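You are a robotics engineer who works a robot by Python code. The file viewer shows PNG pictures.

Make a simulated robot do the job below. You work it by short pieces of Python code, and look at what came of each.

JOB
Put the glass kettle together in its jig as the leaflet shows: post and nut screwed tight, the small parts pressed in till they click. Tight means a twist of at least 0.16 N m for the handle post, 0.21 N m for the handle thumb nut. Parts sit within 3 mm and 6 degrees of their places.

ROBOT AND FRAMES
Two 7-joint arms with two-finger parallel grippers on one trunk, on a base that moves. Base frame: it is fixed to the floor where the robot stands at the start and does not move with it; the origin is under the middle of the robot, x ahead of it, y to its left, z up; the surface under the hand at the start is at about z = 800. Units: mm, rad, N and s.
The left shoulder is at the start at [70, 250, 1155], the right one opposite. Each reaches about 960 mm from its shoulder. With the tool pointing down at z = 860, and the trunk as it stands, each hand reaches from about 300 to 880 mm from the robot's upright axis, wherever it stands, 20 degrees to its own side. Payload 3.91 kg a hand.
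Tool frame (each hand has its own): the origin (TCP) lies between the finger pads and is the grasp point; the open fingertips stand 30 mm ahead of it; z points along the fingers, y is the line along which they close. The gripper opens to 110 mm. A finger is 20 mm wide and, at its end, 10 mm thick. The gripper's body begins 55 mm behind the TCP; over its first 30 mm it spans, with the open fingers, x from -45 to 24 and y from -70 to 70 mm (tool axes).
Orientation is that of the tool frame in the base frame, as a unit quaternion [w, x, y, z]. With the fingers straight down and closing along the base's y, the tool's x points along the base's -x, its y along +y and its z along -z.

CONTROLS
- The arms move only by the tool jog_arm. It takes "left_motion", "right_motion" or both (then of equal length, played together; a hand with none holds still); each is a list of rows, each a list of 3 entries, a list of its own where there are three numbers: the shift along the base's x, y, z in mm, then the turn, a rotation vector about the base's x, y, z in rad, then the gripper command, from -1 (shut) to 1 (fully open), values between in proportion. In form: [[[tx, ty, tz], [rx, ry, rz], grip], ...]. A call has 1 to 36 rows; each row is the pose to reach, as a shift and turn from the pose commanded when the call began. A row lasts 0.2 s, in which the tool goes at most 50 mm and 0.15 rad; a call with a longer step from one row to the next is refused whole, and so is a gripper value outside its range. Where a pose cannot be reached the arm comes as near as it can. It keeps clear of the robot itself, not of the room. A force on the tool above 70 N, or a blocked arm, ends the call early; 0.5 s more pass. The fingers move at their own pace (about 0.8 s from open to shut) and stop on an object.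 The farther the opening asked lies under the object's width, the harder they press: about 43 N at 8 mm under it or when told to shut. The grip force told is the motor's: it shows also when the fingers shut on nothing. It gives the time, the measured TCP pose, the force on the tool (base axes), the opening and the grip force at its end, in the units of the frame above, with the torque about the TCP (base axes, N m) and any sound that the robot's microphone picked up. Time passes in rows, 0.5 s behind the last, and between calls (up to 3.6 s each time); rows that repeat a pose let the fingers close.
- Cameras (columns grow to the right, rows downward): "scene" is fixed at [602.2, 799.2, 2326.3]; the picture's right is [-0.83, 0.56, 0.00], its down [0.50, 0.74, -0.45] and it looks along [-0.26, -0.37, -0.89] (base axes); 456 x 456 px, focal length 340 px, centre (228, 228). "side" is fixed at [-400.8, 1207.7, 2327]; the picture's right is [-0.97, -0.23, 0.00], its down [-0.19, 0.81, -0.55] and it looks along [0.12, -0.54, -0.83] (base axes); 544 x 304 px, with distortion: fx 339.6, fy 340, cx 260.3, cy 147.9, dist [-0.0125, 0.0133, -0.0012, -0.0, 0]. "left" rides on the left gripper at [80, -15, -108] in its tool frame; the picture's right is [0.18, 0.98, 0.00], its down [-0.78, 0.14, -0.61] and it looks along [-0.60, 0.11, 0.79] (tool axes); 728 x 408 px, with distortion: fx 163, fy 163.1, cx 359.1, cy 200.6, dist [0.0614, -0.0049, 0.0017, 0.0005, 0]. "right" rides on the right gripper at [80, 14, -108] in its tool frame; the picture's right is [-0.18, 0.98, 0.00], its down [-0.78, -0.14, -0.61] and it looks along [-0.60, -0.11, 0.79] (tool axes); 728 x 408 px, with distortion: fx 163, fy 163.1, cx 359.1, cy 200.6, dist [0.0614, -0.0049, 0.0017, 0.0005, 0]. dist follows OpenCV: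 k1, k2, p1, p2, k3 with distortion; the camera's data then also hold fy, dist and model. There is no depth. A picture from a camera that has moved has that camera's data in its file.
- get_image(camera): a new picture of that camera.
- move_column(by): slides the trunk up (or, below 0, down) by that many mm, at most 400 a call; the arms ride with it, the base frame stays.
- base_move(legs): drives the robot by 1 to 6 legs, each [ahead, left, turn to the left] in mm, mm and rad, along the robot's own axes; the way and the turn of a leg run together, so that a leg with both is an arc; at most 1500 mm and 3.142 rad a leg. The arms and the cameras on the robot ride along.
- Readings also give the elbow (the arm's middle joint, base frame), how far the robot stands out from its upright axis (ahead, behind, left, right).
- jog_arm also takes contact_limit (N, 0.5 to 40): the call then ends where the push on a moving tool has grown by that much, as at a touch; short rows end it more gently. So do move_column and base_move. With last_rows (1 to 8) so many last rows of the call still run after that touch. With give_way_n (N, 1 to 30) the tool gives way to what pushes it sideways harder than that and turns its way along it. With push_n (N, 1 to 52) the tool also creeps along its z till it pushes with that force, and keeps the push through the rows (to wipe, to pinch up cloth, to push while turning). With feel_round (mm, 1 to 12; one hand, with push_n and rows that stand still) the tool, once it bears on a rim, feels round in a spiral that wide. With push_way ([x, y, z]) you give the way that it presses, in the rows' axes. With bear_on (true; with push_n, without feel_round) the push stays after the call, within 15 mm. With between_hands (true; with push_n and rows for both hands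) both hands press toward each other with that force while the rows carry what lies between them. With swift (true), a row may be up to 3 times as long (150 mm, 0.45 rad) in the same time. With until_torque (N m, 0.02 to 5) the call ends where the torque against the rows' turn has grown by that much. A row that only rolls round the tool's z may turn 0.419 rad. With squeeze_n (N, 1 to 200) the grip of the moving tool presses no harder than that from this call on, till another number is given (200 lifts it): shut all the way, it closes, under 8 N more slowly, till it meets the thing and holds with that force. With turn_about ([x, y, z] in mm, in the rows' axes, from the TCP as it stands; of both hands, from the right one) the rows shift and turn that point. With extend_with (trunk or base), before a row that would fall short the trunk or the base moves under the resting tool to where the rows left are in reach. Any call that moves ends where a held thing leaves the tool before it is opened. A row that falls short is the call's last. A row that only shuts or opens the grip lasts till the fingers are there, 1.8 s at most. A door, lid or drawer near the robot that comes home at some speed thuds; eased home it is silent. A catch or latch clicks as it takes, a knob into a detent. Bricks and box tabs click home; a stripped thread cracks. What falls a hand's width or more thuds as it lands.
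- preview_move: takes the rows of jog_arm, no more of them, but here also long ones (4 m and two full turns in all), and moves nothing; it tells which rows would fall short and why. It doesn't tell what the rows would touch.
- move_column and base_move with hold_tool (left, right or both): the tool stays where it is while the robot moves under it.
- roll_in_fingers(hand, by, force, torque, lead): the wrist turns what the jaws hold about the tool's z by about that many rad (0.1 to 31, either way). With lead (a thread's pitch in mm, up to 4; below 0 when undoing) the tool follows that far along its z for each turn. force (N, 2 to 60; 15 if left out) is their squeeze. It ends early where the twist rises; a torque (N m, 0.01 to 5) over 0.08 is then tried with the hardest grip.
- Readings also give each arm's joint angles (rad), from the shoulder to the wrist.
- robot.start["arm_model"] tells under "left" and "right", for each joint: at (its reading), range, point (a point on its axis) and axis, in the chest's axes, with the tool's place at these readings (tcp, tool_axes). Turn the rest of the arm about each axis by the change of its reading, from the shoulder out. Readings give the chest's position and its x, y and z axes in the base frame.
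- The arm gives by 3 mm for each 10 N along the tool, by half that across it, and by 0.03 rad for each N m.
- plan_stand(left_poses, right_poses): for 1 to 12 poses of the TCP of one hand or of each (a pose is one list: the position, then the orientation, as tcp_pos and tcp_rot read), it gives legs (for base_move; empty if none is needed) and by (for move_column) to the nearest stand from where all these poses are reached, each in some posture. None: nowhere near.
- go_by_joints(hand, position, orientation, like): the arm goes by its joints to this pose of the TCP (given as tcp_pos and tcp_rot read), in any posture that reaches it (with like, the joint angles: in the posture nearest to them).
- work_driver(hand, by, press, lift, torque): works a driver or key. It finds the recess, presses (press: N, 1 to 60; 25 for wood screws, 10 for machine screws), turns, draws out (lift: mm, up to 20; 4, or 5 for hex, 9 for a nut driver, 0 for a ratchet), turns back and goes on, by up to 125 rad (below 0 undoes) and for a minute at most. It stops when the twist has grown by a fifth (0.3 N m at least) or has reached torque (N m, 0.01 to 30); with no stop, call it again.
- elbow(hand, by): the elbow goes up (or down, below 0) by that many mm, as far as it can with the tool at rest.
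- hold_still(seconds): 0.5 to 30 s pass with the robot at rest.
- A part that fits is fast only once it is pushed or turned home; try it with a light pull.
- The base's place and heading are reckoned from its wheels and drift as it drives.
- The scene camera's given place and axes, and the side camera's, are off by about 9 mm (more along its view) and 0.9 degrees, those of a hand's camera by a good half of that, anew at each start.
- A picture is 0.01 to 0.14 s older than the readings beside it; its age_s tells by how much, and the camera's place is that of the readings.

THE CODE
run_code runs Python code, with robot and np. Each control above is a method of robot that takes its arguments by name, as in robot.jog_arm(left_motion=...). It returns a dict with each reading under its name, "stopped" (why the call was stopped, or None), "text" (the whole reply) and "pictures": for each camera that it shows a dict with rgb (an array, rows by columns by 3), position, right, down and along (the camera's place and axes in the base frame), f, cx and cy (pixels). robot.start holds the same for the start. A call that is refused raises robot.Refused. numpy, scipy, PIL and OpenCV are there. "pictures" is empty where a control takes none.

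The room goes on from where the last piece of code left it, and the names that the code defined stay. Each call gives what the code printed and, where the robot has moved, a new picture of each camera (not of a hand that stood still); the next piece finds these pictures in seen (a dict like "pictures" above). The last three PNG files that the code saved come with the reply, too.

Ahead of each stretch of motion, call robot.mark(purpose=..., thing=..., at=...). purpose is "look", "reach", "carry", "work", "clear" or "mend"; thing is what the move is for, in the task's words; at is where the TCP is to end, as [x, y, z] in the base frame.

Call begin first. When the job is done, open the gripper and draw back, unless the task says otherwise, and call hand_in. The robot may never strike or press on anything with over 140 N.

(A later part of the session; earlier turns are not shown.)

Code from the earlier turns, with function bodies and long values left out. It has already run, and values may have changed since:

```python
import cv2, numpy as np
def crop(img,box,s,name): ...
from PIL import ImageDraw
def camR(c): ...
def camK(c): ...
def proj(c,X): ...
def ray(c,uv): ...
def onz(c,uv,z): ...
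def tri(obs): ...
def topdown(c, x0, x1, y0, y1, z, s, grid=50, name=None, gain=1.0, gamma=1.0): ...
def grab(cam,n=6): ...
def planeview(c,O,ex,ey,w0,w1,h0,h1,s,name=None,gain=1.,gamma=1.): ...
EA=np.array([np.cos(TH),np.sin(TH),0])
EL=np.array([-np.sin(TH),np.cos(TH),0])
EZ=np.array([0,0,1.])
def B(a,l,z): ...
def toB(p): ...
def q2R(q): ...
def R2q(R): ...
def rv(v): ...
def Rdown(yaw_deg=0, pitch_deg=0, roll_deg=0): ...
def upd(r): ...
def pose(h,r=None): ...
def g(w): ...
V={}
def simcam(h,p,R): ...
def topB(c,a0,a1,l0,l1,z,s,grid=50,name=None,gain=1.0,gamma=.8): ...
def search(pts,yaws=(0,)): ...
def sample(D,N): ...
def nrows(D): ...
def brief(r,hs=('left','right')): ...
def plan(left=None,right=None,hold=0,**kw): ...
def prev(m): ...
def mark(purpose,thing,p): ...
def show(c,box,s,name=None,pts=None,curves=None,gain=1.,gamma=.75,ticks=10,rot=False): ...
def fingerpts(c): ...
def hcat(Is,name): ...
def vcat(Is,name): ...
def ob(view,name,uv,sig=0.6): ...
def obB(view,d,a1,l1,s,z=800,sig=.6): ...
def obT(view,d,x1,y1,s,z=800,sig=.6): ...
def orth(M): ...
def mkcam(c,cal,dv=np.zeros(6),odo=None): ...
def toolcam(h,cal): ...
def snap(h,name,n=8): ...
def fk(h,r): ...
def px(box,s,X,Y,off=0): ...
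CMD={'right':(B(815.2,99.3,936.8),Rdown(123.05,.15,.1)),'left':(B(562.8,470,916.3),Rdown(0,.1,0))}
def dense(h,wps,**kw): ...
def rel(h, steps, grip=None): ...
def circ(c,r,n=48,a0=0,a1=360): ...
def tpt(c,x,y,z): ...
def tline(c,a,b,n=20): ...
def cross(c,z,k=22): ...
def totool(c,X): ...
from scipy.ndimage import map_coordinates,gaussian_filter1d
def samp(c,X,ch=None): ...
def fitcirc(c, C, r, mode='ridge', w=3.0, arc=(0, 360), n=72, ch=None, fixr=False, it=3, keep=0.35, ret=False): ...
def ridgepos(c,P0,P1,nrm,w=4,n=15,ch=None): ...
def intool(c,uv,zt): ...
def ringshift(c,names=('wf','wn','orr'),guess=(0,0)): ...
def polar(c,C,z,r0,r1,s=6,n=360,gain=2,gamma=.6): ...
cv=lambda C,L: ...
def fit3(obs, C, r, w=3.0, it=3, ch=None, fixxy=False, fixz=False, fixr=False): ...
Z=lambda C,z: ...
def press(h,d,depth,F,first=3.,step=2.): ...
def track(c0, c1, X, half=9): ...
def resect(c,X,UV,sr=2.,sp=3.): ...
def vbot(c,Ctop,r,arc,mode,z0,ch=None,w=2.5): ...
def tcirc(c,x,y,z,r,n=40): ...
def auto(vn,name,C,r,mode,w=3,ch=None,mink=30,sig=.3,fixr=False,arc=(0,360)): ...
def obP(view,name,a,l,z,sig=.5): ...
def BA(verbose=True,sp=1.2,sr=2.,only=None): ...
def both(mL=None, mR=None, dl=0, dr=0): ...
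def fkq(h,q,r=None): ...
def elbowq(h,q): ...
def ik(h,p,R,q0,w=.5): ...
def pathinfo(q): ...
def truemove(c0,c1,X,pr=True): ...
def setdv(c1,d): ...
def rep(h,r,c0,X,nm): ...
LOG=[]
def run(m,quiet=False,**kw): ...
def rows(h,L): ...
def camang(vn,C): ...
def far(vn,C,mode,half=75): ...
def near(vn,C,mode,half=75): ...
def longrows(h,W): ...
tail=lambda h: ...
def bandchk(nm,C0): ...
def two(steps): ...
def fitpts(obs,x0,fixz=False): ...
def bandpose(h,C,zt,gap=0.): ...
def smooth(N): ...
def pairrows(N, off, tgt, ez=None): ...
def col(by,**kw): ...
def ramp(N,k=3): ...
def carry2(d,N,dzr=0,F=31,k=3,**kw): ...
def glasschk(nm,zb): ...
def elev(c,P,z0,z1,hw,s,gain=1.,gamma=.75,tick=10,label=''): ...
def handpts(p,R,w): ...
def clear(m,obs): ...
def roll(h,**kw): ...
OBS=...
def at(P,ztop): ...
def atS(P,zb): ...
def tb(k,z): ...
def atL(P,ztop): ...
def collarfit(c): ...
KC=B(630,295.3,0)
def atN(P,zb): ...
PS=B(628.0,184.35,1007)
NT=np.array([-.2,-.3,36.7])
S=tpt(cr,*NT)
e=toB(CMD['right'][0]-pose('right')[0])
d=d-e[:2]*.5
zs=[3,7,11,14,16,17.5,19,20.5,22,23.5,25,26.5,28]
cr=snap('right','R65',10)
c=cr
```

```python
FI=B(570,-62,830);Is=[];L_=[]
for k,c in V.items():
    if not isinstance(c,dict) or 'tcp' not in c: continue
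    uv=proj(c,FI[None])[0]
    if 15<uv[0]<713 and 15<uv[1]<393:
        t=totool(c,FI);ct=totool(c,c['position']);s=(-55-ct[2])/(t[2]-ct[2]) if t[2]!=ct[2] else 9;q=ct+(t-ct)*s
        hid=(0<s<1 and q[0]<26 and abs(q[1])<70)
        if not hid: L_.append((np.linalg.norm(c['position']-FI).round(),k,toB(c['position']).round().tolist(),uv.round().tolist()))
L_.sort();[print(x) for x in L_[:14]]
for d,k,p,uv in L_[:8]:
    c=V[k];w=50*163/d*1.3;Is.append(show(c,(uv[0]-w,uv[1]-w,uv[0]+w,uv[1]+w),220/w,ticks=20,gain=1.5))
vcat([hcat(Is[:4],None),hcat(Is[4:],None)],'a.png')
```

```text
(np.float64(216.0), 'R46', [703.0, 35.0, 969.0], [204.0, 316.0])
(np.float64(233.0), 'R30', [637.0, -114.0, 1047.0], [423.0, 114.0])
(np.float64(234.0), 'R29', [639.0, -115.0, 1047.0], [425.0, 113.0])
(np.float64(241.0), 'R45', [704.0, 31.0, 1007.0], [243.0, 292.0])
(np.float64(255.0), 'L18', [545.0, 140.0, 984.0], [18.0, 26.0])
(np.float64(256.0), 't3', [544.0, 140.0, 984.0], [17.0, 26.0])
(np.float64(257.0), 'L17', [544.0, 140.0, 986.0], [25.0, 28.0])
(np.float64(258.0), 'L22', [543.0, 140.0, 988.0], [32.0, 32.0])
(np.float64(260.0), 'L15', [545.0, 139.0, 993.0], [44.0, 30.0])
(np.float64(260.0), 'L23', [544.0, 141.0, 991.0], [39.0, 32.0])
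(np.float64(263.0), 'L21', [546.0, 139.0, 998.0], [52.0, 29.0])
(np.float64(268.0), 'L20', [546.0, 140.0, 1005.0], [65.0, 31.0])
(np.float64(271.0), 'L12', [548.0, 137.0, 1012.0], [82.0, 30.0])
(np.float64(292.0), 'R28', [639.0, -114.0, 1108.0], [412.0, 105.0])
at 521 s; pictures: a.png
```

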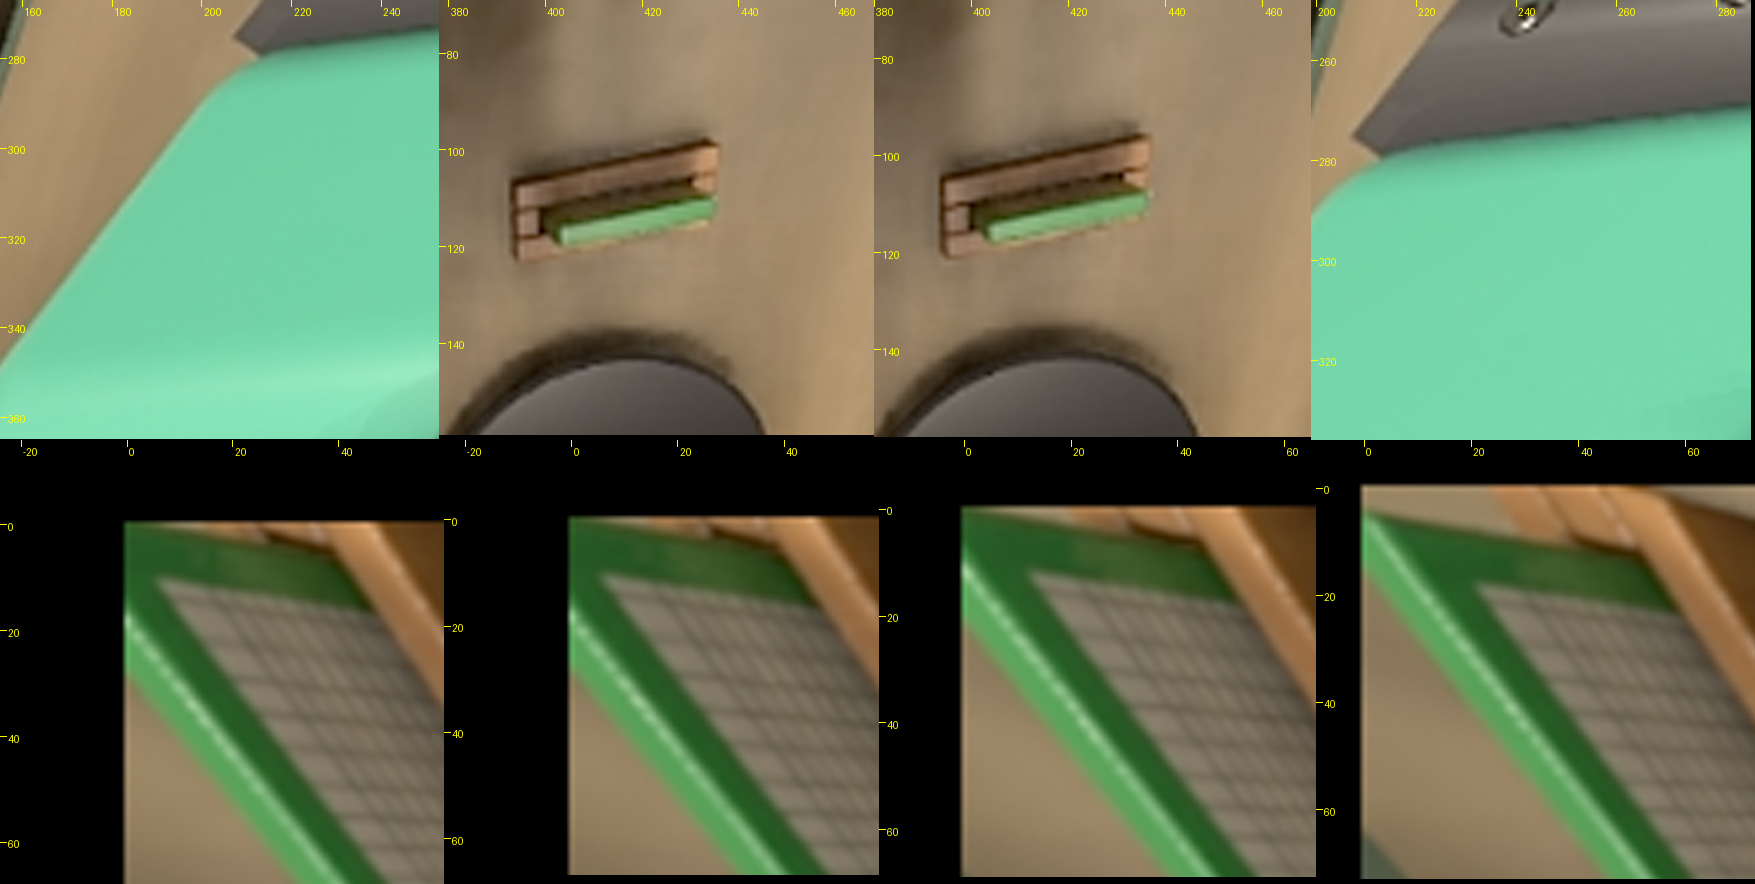

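```python
def sideB(c,l,a0,a1,z0,z1,s,gain=1.4,grid=10):
    c=V[c] if isinstance(c,str) else c
    I=planeview(c,l*EL,EA,EZ,a0,a1,z0,z1,s,None,gain,.75);d=ImageDraw.Draw(I,'RGBA')
    for x in np.arange(np.ceil(a0/grid)*grid,a1,grid): d.line([((x-a0)*s,0),((x-a0)*s,I.height)],fill=(0,255,255,45));d.text(((x-a0)*s+2,2),str(int(x)),fill=(255,255,0))
    for z in np.arange(np.ceil(z0/grid)*grid,z1,grid): d.line([(0,(z1-z)*s),(I.width,(z1-z)*s)],fill=(0,255,255,45));d.text((2,(z1-z)*s),str(int(z)),fill=(255,255,0))
    return I
r1=hcat([sideB('L12',-58,530,610,795,865,5.5),sideB('R41',-58,530,610,795,865,5.5),topB(V['R30'],535,605,-95,-25,843,5.5,grid=10),topB(V['R28'],535,605,-95,-25,843,5.5,grid=10)],None)
r2=hcat([topB(V['R53'],885,965,55,130,840,5,grid=10,gain=2.5),topB(V['R45'],885,965,55,130,840,5,grid=10,gain=2),topB(V['R49'],885,965,55,130,840,5,grid=10,gain=2),topB(V['R50'],885,965,55,130,840,5,grid=10,gain=2),topB(V['R46'],885,965,55,130,840,5,grid=10,gain=2)],None)
vcat([r1,r2],'a.png')
```

```text
at 521 s; pictures: a.png
```

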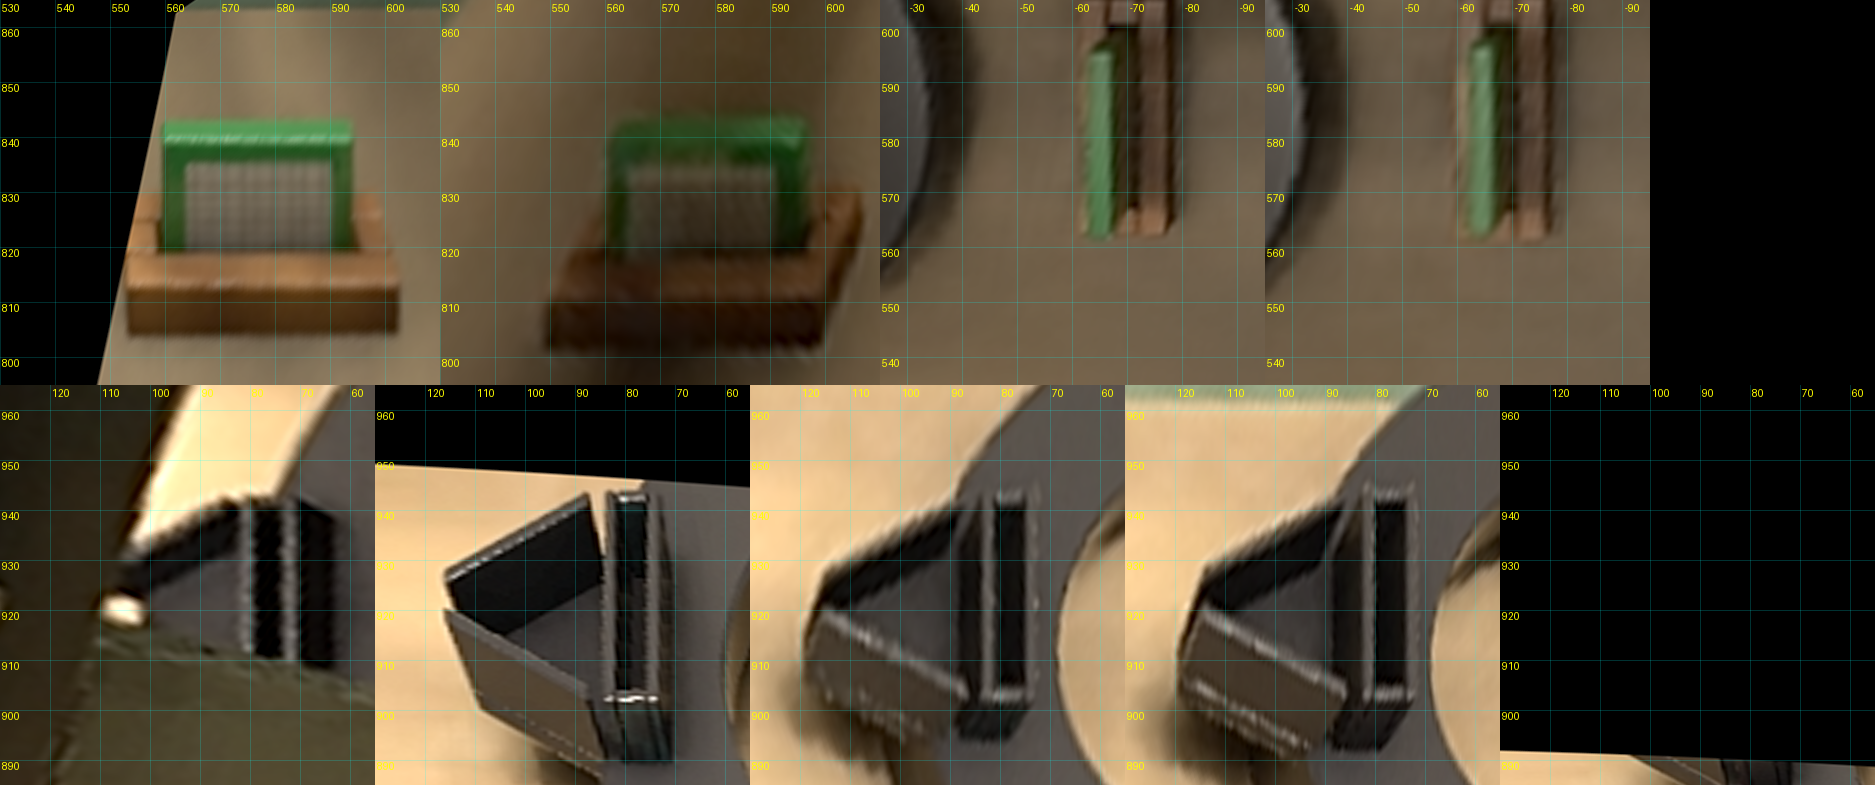

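```python
pr,Rr=CMD['right'];FI=B(577.5,-63.5,837);R0=Rdown(0)
BK=B(715.5,642.1,891.5)
mR=plan(right=[(pr+[0,0,26],Rr,g(42),14),(B(600,60,1045),Rdown(-30),g(34),42),(Z(FI,935),R0,g(26),42),(Z(FI,893),R0,g(26),20)],blend=[10,40,25])
mL=plan(left=[(Z(BK,930),Rdown(45),g(46),10),(Z(BK,911),Rdown(45),g(48),6)],blend=3)
m=both(mL,mR);OBS['nut']=(B(627,183,1011),15);clear({'right_motion':m['right_motion']},OBS)
mark('reach','green filter',Z(FI,856))
r=run(m);cr=snap('right','R66',10);cl=snap('left','L52',10)
hcat([topB(cr,545,610,-90,-35,837,9,grid=10),show(cl,(290,110,430,230),5,ticks=20,gain=1.2,curves=[circ(BK,50.9),circ(BK,42.9)])],'a.png')
```

```text
right glass [13, 27, 44, 80, 101, 130, 164, 197, 223, 227, 227, 227]
right stud [17, 16, 15, 43, 77, 95, 129, 161, 185, 190, 190, 190]
right lid [177, 191, 191, 186, 177, 155, 128, 100, 71, 50, 35, 29]
right filter [185, 188, 163, 157, 148, 126, 99, 71, 42, 21, 6, 0]
right tab [13, 27, 27, 26, 62, 79, 108, 140, 165, 169, 169, 169]
right nut [6, 11, 11, 33, 64, 81, 116, 147, 172, 176, 176, 176]
left B [716.3 640.8 910.5] ypr [44.83 -0.2   0.12] F [-0.3  0.9  0.3] M [ 0.01 -0.01  0.04] w 47.6 0.0 q [1.012, 0.949, -1.304, 1.618, 1.244, -1.393, 1.442] elb [ 415.  849. 1174.]
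right B [575.8 -62.4 891.9] ypr [0.16 0.02 0.11] F [ 0.7  0.2 -0.6] M [-0.02  0.03  0.  ] w 26.0 0.1 q [0.843, 1.157, -1.321, 2.016, 1.126, -1.312, 0.869] elb [ 331. -324. 1184.]
t: 524.7 | left joints allow a turn about the tool's z of: [4.363, -1.571] | right joints allow a turn about the tool's z of: [2.094, -3.84] | stopped: None | chest z 1299.8
at 525 s; pictures: scene, right, left, side, a.png
```

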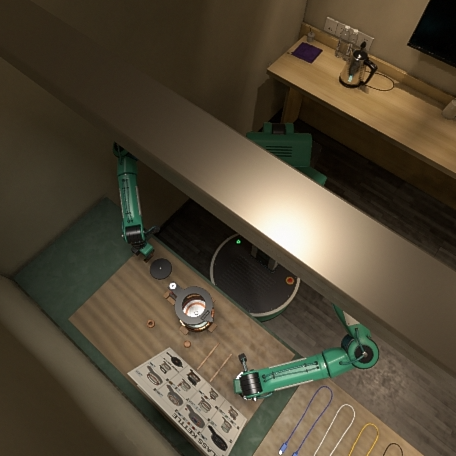

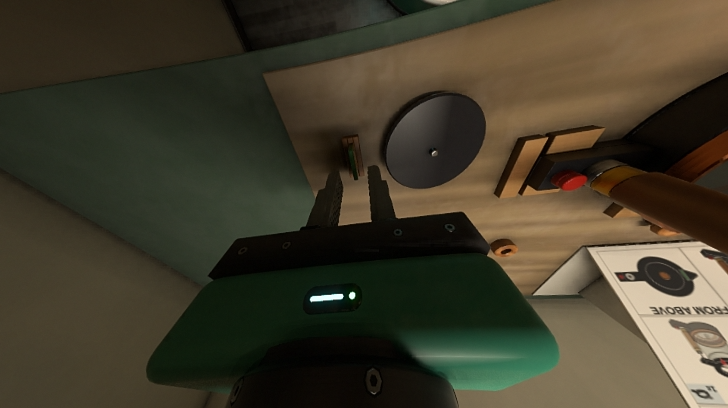

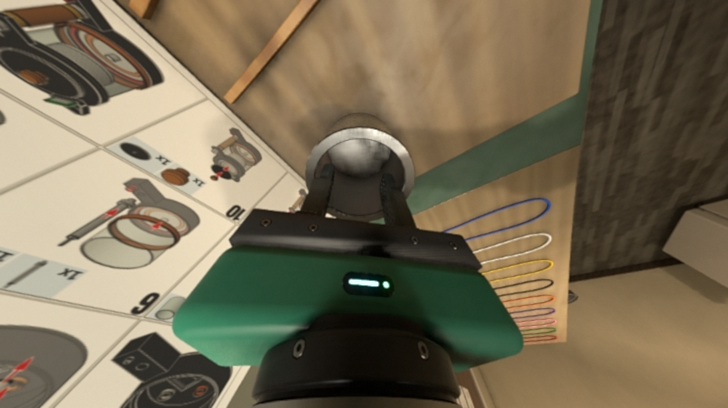

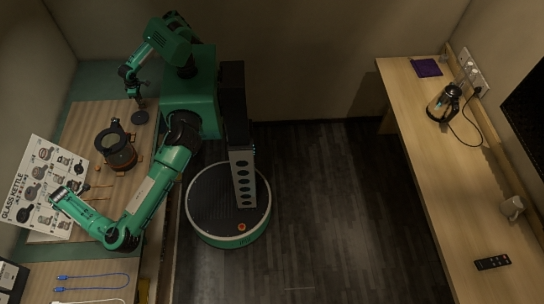

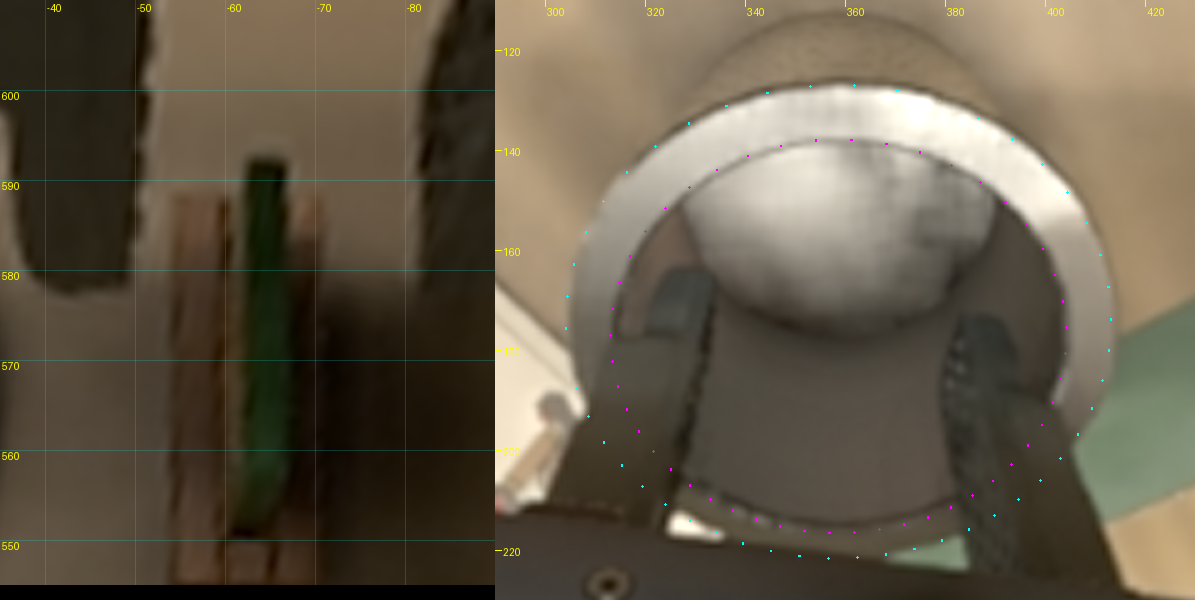

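```python
FI=B(575.3,-64.6,836.2)
mR=plan(right=[(Z(FI,880),R0,g(22),7),(Z(FI,862),R0,g(16),10),(Z(FI,856.5),R0,g(14),4)],blend=3)
last=mR['right_motion'][-1];mR['right_motion']+=[[last[0],last[1],g(14)],[last[0],last[1],-1]]
mL=rows('left',[(0,.3,2.6,g(w)) for w in(50,54,57,60,63,67,72,76)])
m=both(mL,mR)
r=run(m,squeeze_n=30);cr=snap('right','R67',10);cl=snap('left','L53',10)
hcat([topB(cr,545,610,-90,-35,836.2,9,grid=10,gain=2),show(cl,(290,110,430,230),5,ticks=20,gain=1.2,curves=[circ(BK,50.9),circ(BK,42.9)])],'a.png')
```

```text
left B [717.1 640.9 912.4] ypr [44.83 -0.    0.  ] F [ 0.9  0.1 -2.5] M [ 0.01  0.02 -0.04] w 63.7 0.0 q [1.014, 0.955, -1.3, 1.623, 1.244, -1.396, 1.442] elb [ 414.  850. 1175.]
right B [576.8 -64.3 856.4] ypr [ 0.04 -0.32  0.16] F [-0.1 -1.9  0.8] M [-0.07 -0.   -0.02] w 4.3 26.1 q [0.798, 1.122, -1.34, 1.951, 1.084, -1.262, 0.86] elb [ 335. -317. 1168.]
t: 532.5 | left joints allow a turn about the tool's z of: [4.363, -1.571] | right joints allow a turn about the tool's z of: [2.269, -3.84] | stopped: None | chest z 1299.8
at 535 s; pictures: scene, right, left, side, a.png
```

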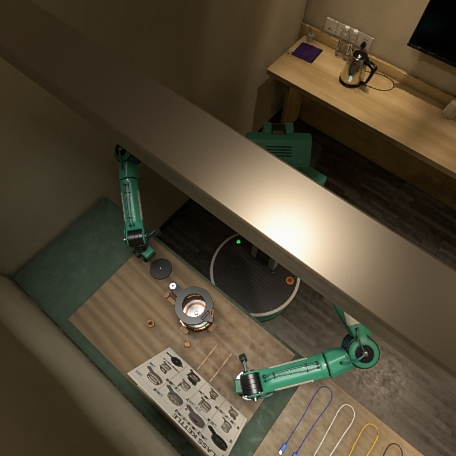

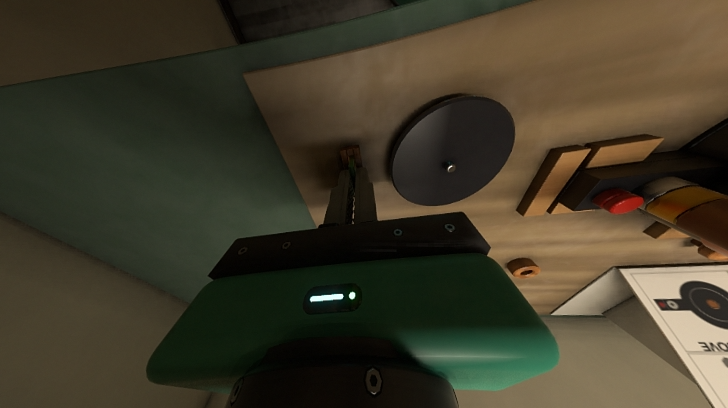

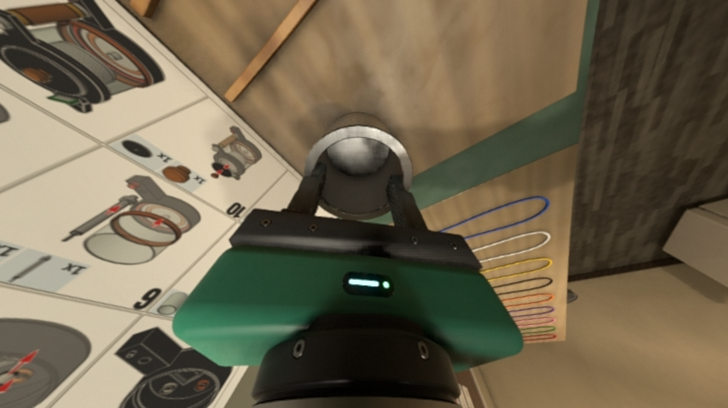

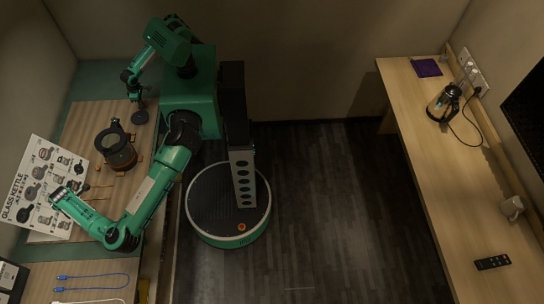

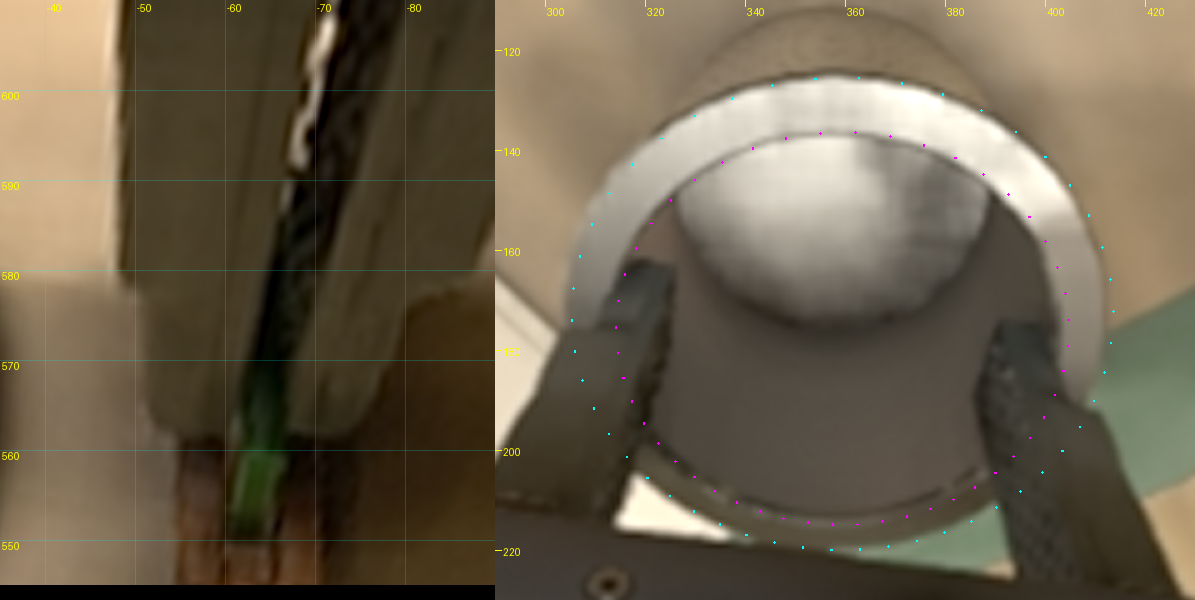

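```python
for k in('R64','R65'):
    print(k,fit3([(k,'dn',(215,325))],Z(KC,994.2),47,w=4,it=3,fixz=True,fixr=True),toB(tpt(V[k],0,0,22)).round(1))
pr,Rr=CMD['right'];SLT=B(631.5,358,1006.2);RS=Rdown(-1.5)
mark('carry','green filter',Z(SLT,1044.5))
m=plan(right=[(pr+[0,0,16],Rr,-1,7),(pr+[0,0,70],Rr,-1,30),(B(590,80,1080),RS,-1,45),(Z(SLT,1080)+B(0,-30,0),RS,-1,42),(Z(SLT,1078),RS,-1,14)],blend=[0,30,50,10])
for a in m['right_motion']: print(toB(pr+a[0]+[0,0,-50]).round(0),end=' ')
r=run(m);cr=snap('right','R68',10)
hcat([topB(cr,590,680,320,410,1006.2,8,grid=10,gain=2.2),show(cr,(335,130,375,200),10,ticks=10,gain=2)],'a.png')
```

```text
R64 (array([631.63, 298.09, 994.2 ]), 47.0, [16], 0.14) [ 627.6  181.6 1011.2]
R65 (array([629.32, 294.59, 994.2 ]), 47.0, [28], 0.13) [ 627.2  181.4 1012.2]
[576. -65. 810.] [576. -65. 817.] [576. -65. 826.] [576. -64. 855.] [577. -54. 885.] [580. -26. 917.] [582.   3. 948.] [585.  32. 979.] [ 588.   62. 1009.] [ 593.   99. 1026.] [ 600.  138. 1030.] [ 606.  178. 1030.] [ 613.  217. 1030.] [ 619.  256. 1030.] [ 626.  295. 1030.] [ 631.  330. 1030.] [ 631.  343. 1029.] [ 631.  353. 1028.] [ 631.  358. 1028.] right B [ 630.7  359.9 1077.4] ypr [-1.56 -0.1   0.13] F [ 0.1 -0.7 -0.4] M [-0.   -0.01  0.  ] w 4.3 26.8 q [1.349, 0.15, -1.401, 1.705, 1.367, -1.728, 1.538] elb [ 584.   -6. 1215.]
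t: 540.0 | right joints allow a turn about the tool's z of: [1.571, -4.538] | stopped: None | chest z 1298.4
at 541 s; pictures: scene, right, side, a.png
```

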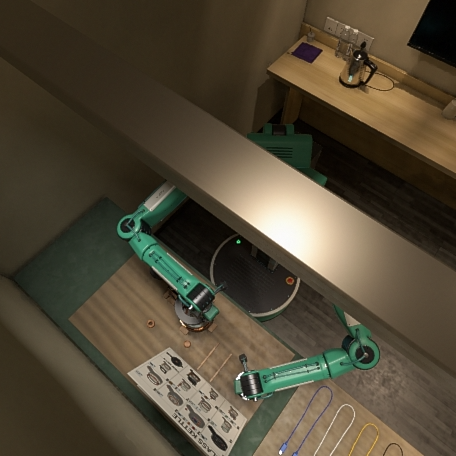

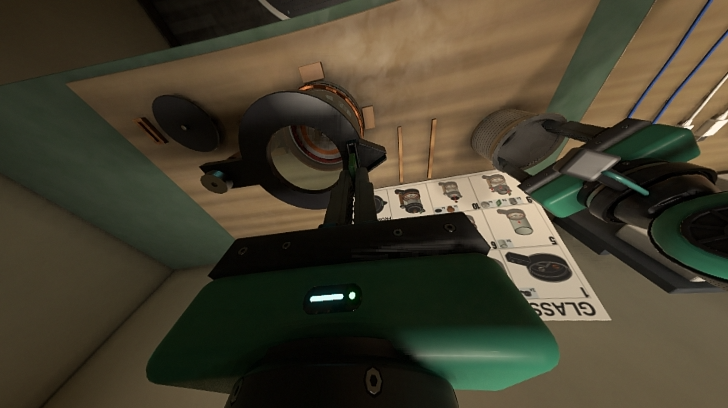

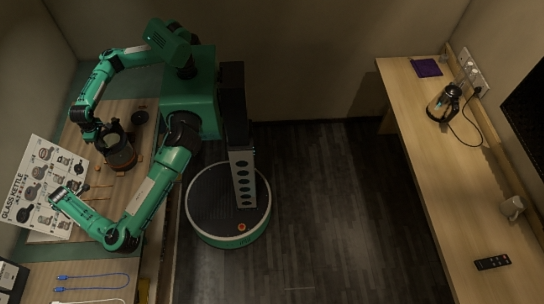

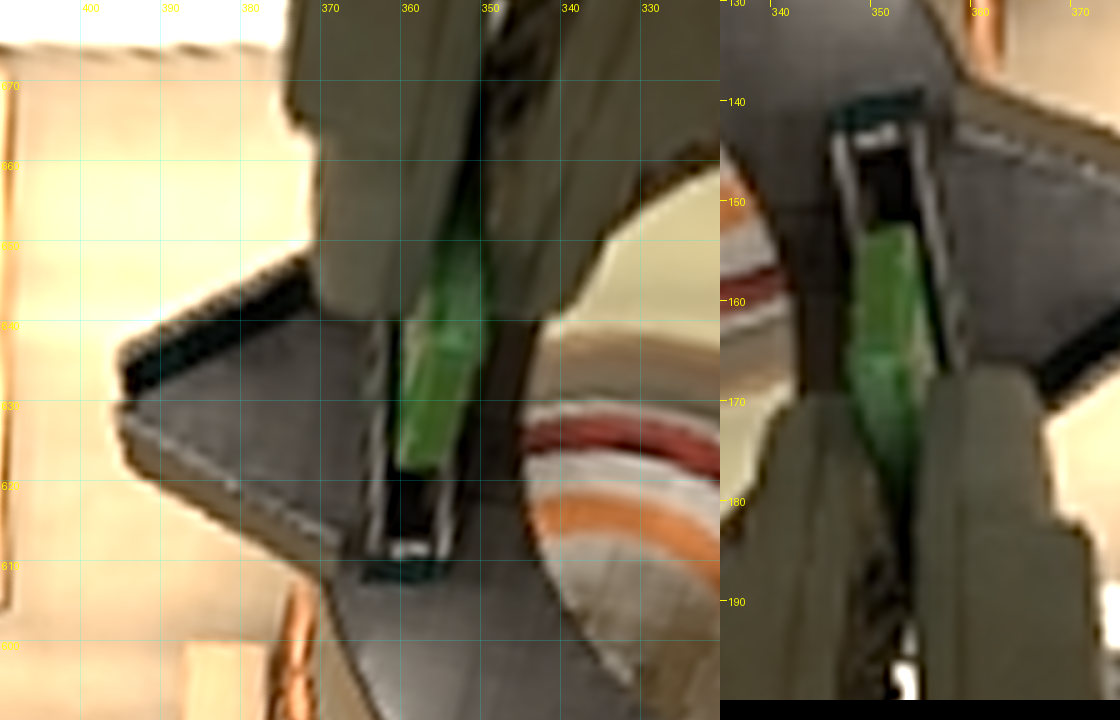

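```python
c=cr;zb=c['tcp'][2]-50.2
print('filter bottom near edge',totool(c,onz(c,np.array([351.3,152.4]),zb)).round(2),toB(onz(c,np.array([351.3,152.4]),zb)).round(2),'top',totool(c,onz(c,np.array([351.5,165.2]),zb+30)).round(2))
oc=fit3([(c,'abs',(170,290))],Z(KC,994.2),47,w=4,it=3,fixz=True);print('collar hole',oc)
oo=fit3([(c,'abs',(130,250)),(c,'abs',(290,340))],Z(KC,994.2),75.4,w=4,it=3,fixz=True);print('collar rim',oo)
on=fit3([(c,'abs',(0,360))],B(627,182,1010),13.6,w=3,it=3,fixz=True);print('nut',on)
for a in(613,616,620,624,628,632):
    ls=np.arange(350,368,.1);pf=samp(c,np.array([B(a,l,1006.2) for l in ls])[None],None)[0];pf=gaussian_filter1d(pf,3)
    i1=np.argmax(np.where(ls>360.8,pf,0)*(ls<365));i2=np.argmax(np.where(ls<356,pf,0)*(ls>352));print(a,ls[i1].round(1),ls[i2].round(1))
as_=np.arange(605,620,.1);pf=samp(c,np.array([B(a,358.8,1006.2) for a in as_])[None],None)[0];print('end wall',as_[np.argmax(pf*(as_>609.5))])
```

```text
filter bottom near edge [17.58 -0.54 50.23] [ 613.01  359.95 1027.2 ] top [18.    0.9  20.23]
collar hole (array([630.91, 296.54, 994.2 ]), 47.11, [38], 0.15)
collar rim (array([629.21, 295.81, 994.2 ]), 74.43, [36, 60], 0.18)
nut (array([ 627.63,  184.55, 1010.  ]), 13.66, [43], 0.19)
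613 363.3 354.4
616 362.9 354.6
620 363.0 354.1
624 362.9 354.4
628 362.7 353.6
632 363.3 352.4
end wall 611.5000000000015
at 541 s; pictures: none, as the robot has not moved
```

```python
e=toB(CMD['right'][0]-pose('right')[0]);print(e.round(2))
d=np.array([1.0,-1.2])-e[:2]*.7
r=run(rel('right',[(d[0]*.6,d[1]*.6,-4),(d[0],d[1],-10),(d[0],d[1],-15),(d[0],d[1],-17.5)]))
cr=snap('right','R69',10);c=cr;zb=c['tcp'][2]-50.2
print('filter near edge',toB(tpt(c,17.58,-.54,50.2)).round(2))
hcat([topB(cr,598,650,338,380,1006.2,14,grid=5,gain=2.2),show(cr,(335,135,370,180),16,ticks=10,gain=2)],'a.png')
```

```text
[ 0.54 -1.23  0.39]
right B [ 632.4  357.5 1060.4] ypr [-1.56 -0.1   0.13] F [0.3 0.1 0. ] M [ 0.01 -0.02  0.  ] w 4.3 26.2 q [1.326, 0.155, -1.419, 1.698, 1.34, -1.707, 1.527] elb [ 582.  -10. 1204.]
t: 544.3 | right joints allow a turn about the tool's z of: [1.571, -4.538] | stopped: None | chest z 1298.4
filter near edge [ 614.73  357.6  1010.23]
at 545 s; pictures: scene, right, side, a.png
```

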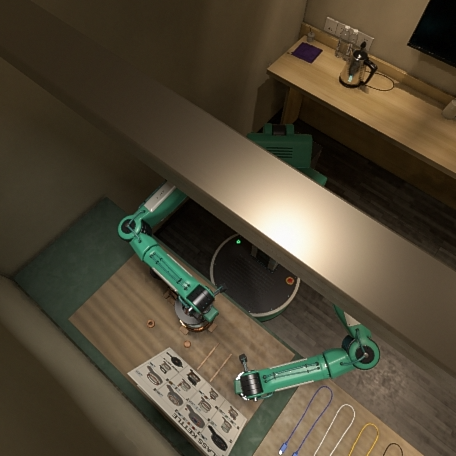

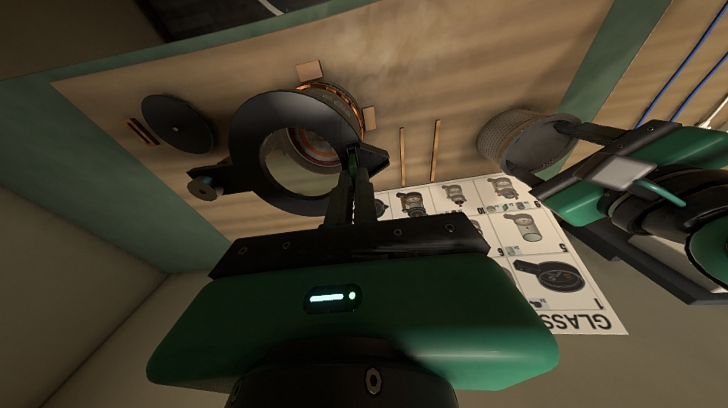

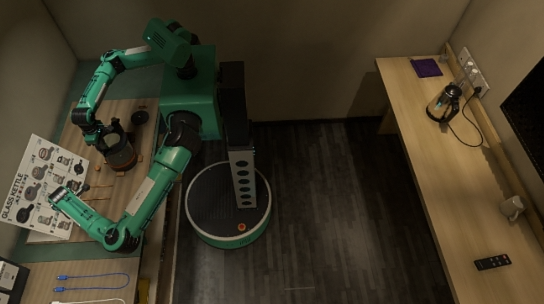

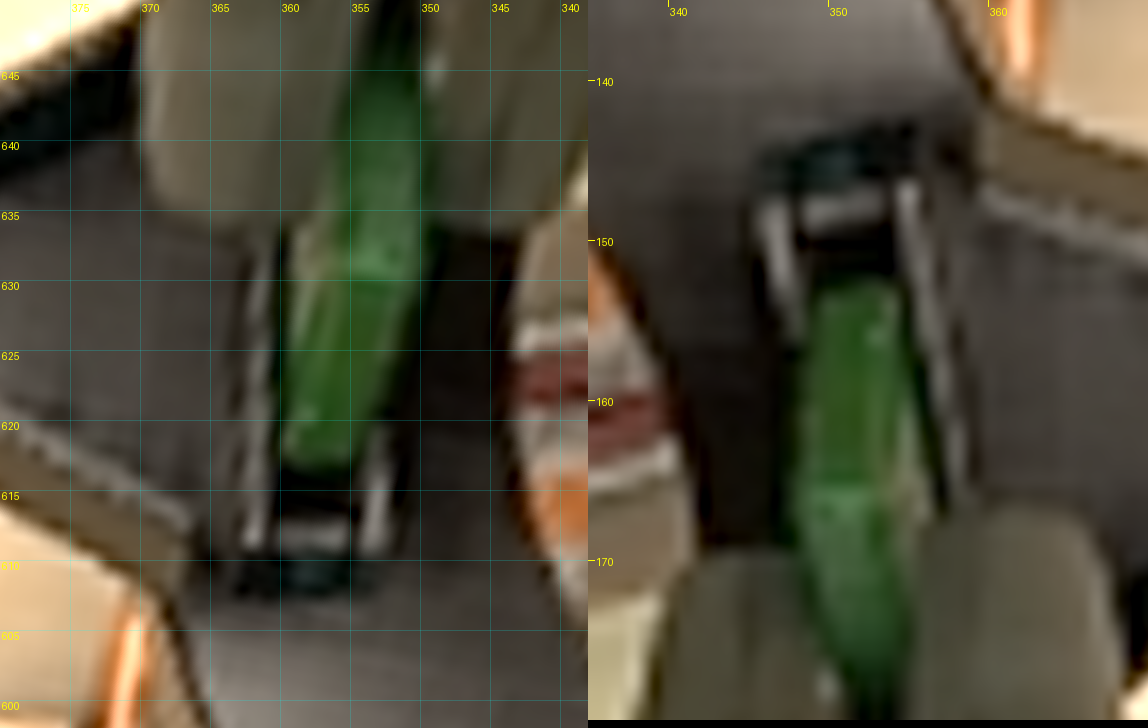

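```python
mark('work','green filter',Z(SLT,1044.5))
zs=[1.5,3,4.5,6,8,10,12,13.5,15,16.5,18,19.5]
r=run(rel('right',[(-.2,0,-z) for z in zs]),contact_limit=6)
cr=snap('right','R70',10);c=cr
print('filter bottom',toB(tpt(c,0,-.54,50.2)).round(2))
show(cr,(335,135,370,180),14,ticks=10,gain=2,name='a.png')
```

```text
right B [ 630.9  357.8 1044.9] ypr [-1.56 -0.21  0.14] F [-0.3  0.2  1. ] M [-0.04  0.05 -0.02] w 4.3 26.4 q [1.309, 0.157, -1.445, 1.691, 1.319, -1.679, 1.524] elb [ 579.  -12. 1201.]
t: 548.6 | right joints allow a turn about the tool's z of: [1.571, -4.538] | stopped in row 12 (right hand): the force on the tool changed by as much as was asked; the commanded pose now lies on the row's line, as far along as the tool got | stopped: stopped in row 12 (right hand): the force on the tool changed by as much as was asked; the commanded pose now lies on the row's line, as far along as the tool got | chest z 1301.0
filter bottom [630.71 357.34 994.7 ]
at 550 s; pictures: scene, right, side, a.png
```

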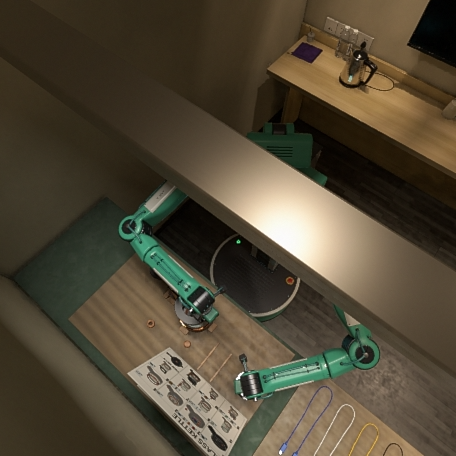

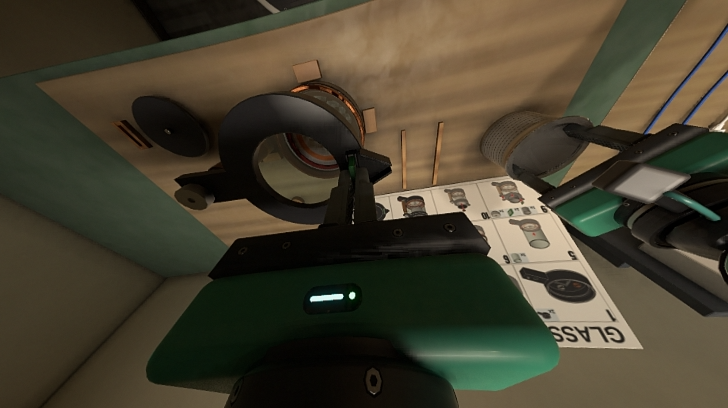

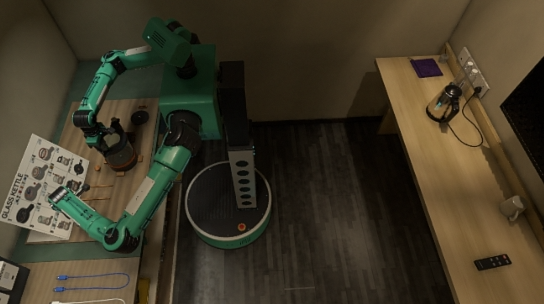

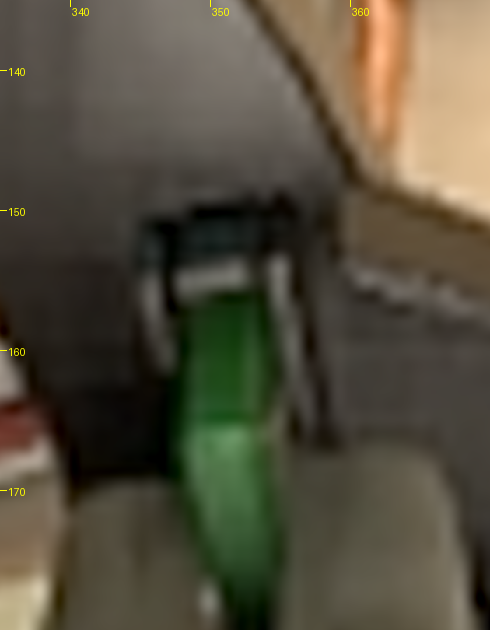

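```python
r=run(rel('right',[(0,0,-z) for z in np.arange(1.5,12.1,1.5)]),contact_limit=24)
cr=snap('right','R71',10);c=cr
print('filter bottom',toB(tpt(c,0,-.54,50.2)).round(2))
hcat([show(V['R70'],(335,140,370,180),12,ticks=10,gain=2),show(cr,(335,140,370,180),12,ticks=10,gain=2)],'a.png')
```

```text
right B [ 633.   357.8 1044.3] ypr [-1.45  0.04  0.34] F [-0.1  0.2  1.9] M [-0.04  0.02  0.01] w 4.3 26.5 q [1.306, 0.161, -1.442, 1.691, 1.318, -1.679, 1.52] elb [ 580.  -11. 1200.]
t: 554.1 | right joints allow a turn about the tool's z of: [1.571, -4.538] | stopped in row 8 (right hand): the force on the tool changed by as much as was asked; the commanded pose now lies on the row's line, as far along as the tool got | stopped: stopped in row 8 (right hand): the force on the tool changed by as much as was asked; the commanded pose now lies on the row's line, as far along as the tool got | chest z 1300.9
filter bottom [633.03 357.55 994.1 ]
at 555 s; pictures: scene, side, a.png
```

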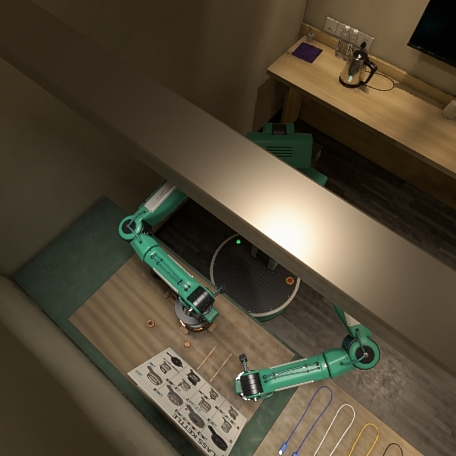

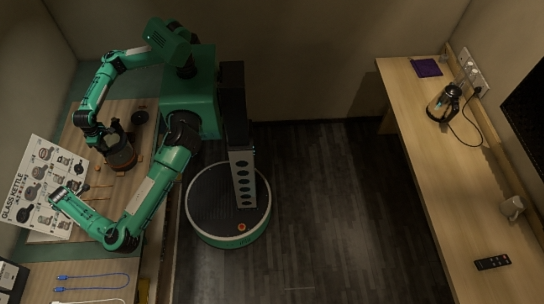

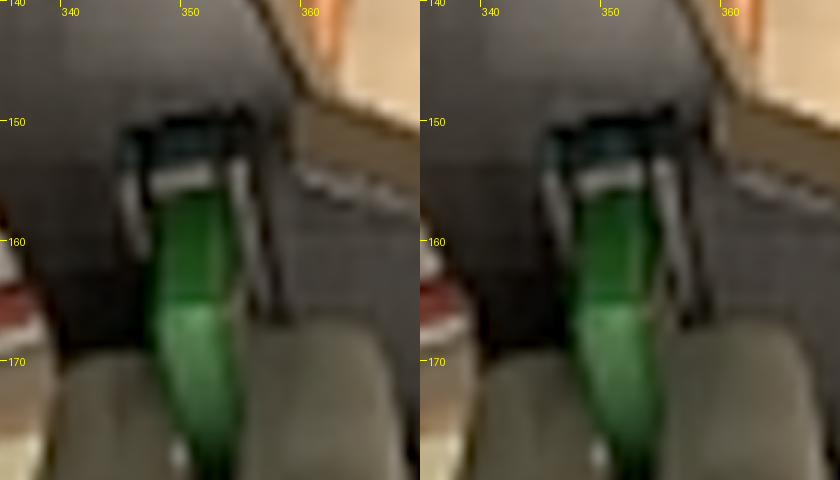

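```python
import re
def ent(t):
    d={l.split(':')[0]:l.split(':',1)[1].strip() for l in t.split('\n') if ':' in l}
    return d
idx=[i for i,t in enumerate(LOG) if 'snap' in t];print(idx,len(LOG))
last=-1
for i in idx:
    for j in range(max(i-4,last+1),i+1):
        d=ent(LOG[j]);o=[j,d.get('t')]
        for h in('left','right'):
            p=toB(np.array(eval(d[h+'_tcp_pos'])))
            if abs(p[0]-630)<90 and 140<p[1]<380 and p[2]<920: o+=[h,p.round(1).tolist(),d[h+'_contact_force'],'w',d[h+'_grip_width']]
        o+=[d.get('heard',''),[l[:30] for l in LOG[j].split('\n') if l.startswith('stopped')]];print(*o)
    last=i;print()
```

```text
[5, 7, 11, 16] 84
1 106.1 left [625.8, 153.5, 873.7] [-0.4, 1.4, 0.8] w 16.5  []
2 107.2 left [626.1, 152.7, 877.8] [0.2, 0.6, -1.9] w 16.5  []
3 108.1 left [626.6, 153.4, 874.9] [0.7, 0.1, 0.3] w 25.5  []
4 109.9 left [627.1, 283.4, 873.8] [0.3, -1.1, -0.1] w 0.0  []
5 112.8 left [630.4, 280.5, 862.9] [2.1, 0.8, 2.5] w 0.0 snap ['stopped in row 12 (left hand):']

6 114.1 left [586.5, 296.3, 872.3] [-0.2, 0.4, 0.6] w 0.0  []
7 116.7 left [587.3, 294.9, 862.7] [1.0, 0.8, 3.2] w 0.0 snap ['stopped in row 11 (left hand):']

8 118.6  []
9 119.3  []
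10 121.6 left [629.4, 332.6, 867.4] [0.1, -0.2, -0.4] w 12.6  []
11 124.5 left [629.5, 332.6, 852.8] [-0.9, 0.9, 2.5] w 12.6 snap ['stopped in row 12 (left hand):']

12 125.3 left [630.2, 333.5, 852.3] [0.1, -0.1, -1.0] w 20.3  []
13 127.2  []
14 127.9  []
15 130.1 left [669.6, 295.3, 866.9] [-0.2, 0.4, 0.1] w 12.6  []
16 133.4 left [670.2, 295.5, 852.2] [-0.9, 0.4, 3.3] w 12.6 snap ['stopped in row 14 (left hand):']
at 555 s; pictures: none, as the robot has not moved
```

```python
r=run(rel('right',[(-.8,0,-z) for z in [3,6,8.5,10.5,12,13.5,15,16.5,18]]),contact_limit=38)
cr=snap('right','R72',10);c=cr
print('filter bottom',toB(tpt(c,0,-.54,50.2)).round(2))
hcat([show(V['R70'],(335,140,370,180),12,ticks=10,gain=2),show(cr,(335,140,370,180),12,ticks=10,gain=2)],'a.png')
```

```text
right B [ 631.1  357.  1041.5] ypr [-1.45  0.4   0.41] F [ 1.8 -3.7 31.7] M [-0.16 -0.01  0.02] w 4.1 26.8 q [1.299, 0.159, -1.445, 1.688, 1.304, -1.672, 1.517] elb [ 579.  -11. 1199.]
t: 559.4 | right joints allow a turn about the tool's z of: [1.571, -4.538] | stopped: None | chest z 1301.8
filter bottom [631.45 356.78 991.3 ]
at 560 s; pictures: scene, right, side, a.png
```

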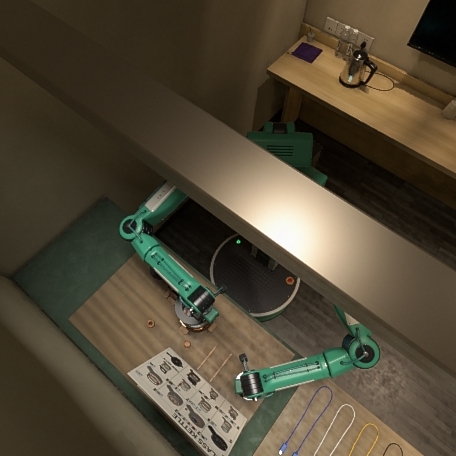

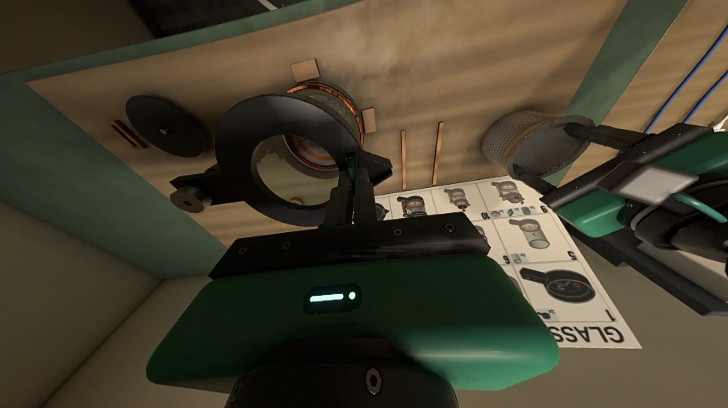

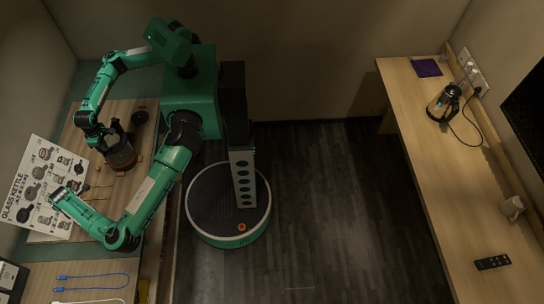

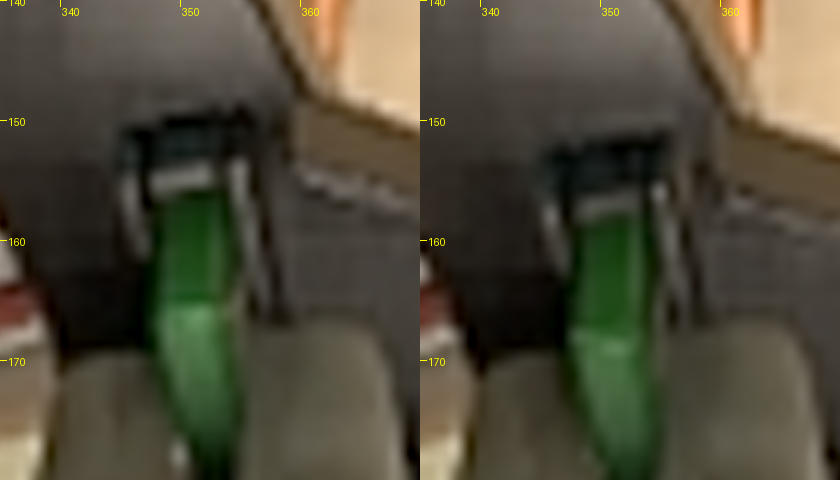

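```python
LD=B(580,23,820)
o=fit3([('R61','up',(60,330)),('R60','up',(0,150)),('R66','up',(-60,60)),('R67','up',(-60,90)),('R46','up',(120,240))],LD,52,w=4,it=4);print('lid top?',o)
Is=[]
for k in('R61','R67','R46','L15'):
    c_=V[k];d=(LD-c_['position'])*[1,1,0];d/=np.linalg.norm(d)
    Is.append(vcat([elev(c_,B(580,23,0),805,850,20,8,gain=1.8,tick=5,label=k),elev(c_,B(580,23,0)-52*d,795,835,20,8,gain=2.5,tick=5,label=k)],None))
hcat(Is,'a.png')
CMD['right']=(B(632.2,357.8,1026.3),CMD['right'][1])
r=run(rows('right',[(0,0,5,-1),(0,0,10,-1),(0,0,13.5,-1),(0,0,14,g(9)),(0,0,15,g(14)),(0,0,21,g(16))]))
CMD['right']=pose('right');cr=snap('right','R73',10)
show(cr,(330,130,375,185),12,ticks=10,gain=2,name='b.png')
```

```text
lid top? (array([578.42,  23.72, 820.67]), 52.25, [37, 49, 60, 60, 60], 0.8)
right B [ 633.   356.8 1046.9] ypr [-1.45 -0.    0.  ] F [ 0.  -0.2 -0.3] M [-0.01 -0.01 -0.02] w 15.7 0.0 q [1.306, 0.159, -1.436, 1.695, 1.316, -1.688, 1.522] elb [ 582.  -11. 1199.]
t: 564.4 | right joints allow a turn about the tool's z of: [1.571, -4.538] | stopped: None | chest z 1301.1
at 565 s; pictures: scene, right, side, a.png, b.png
```

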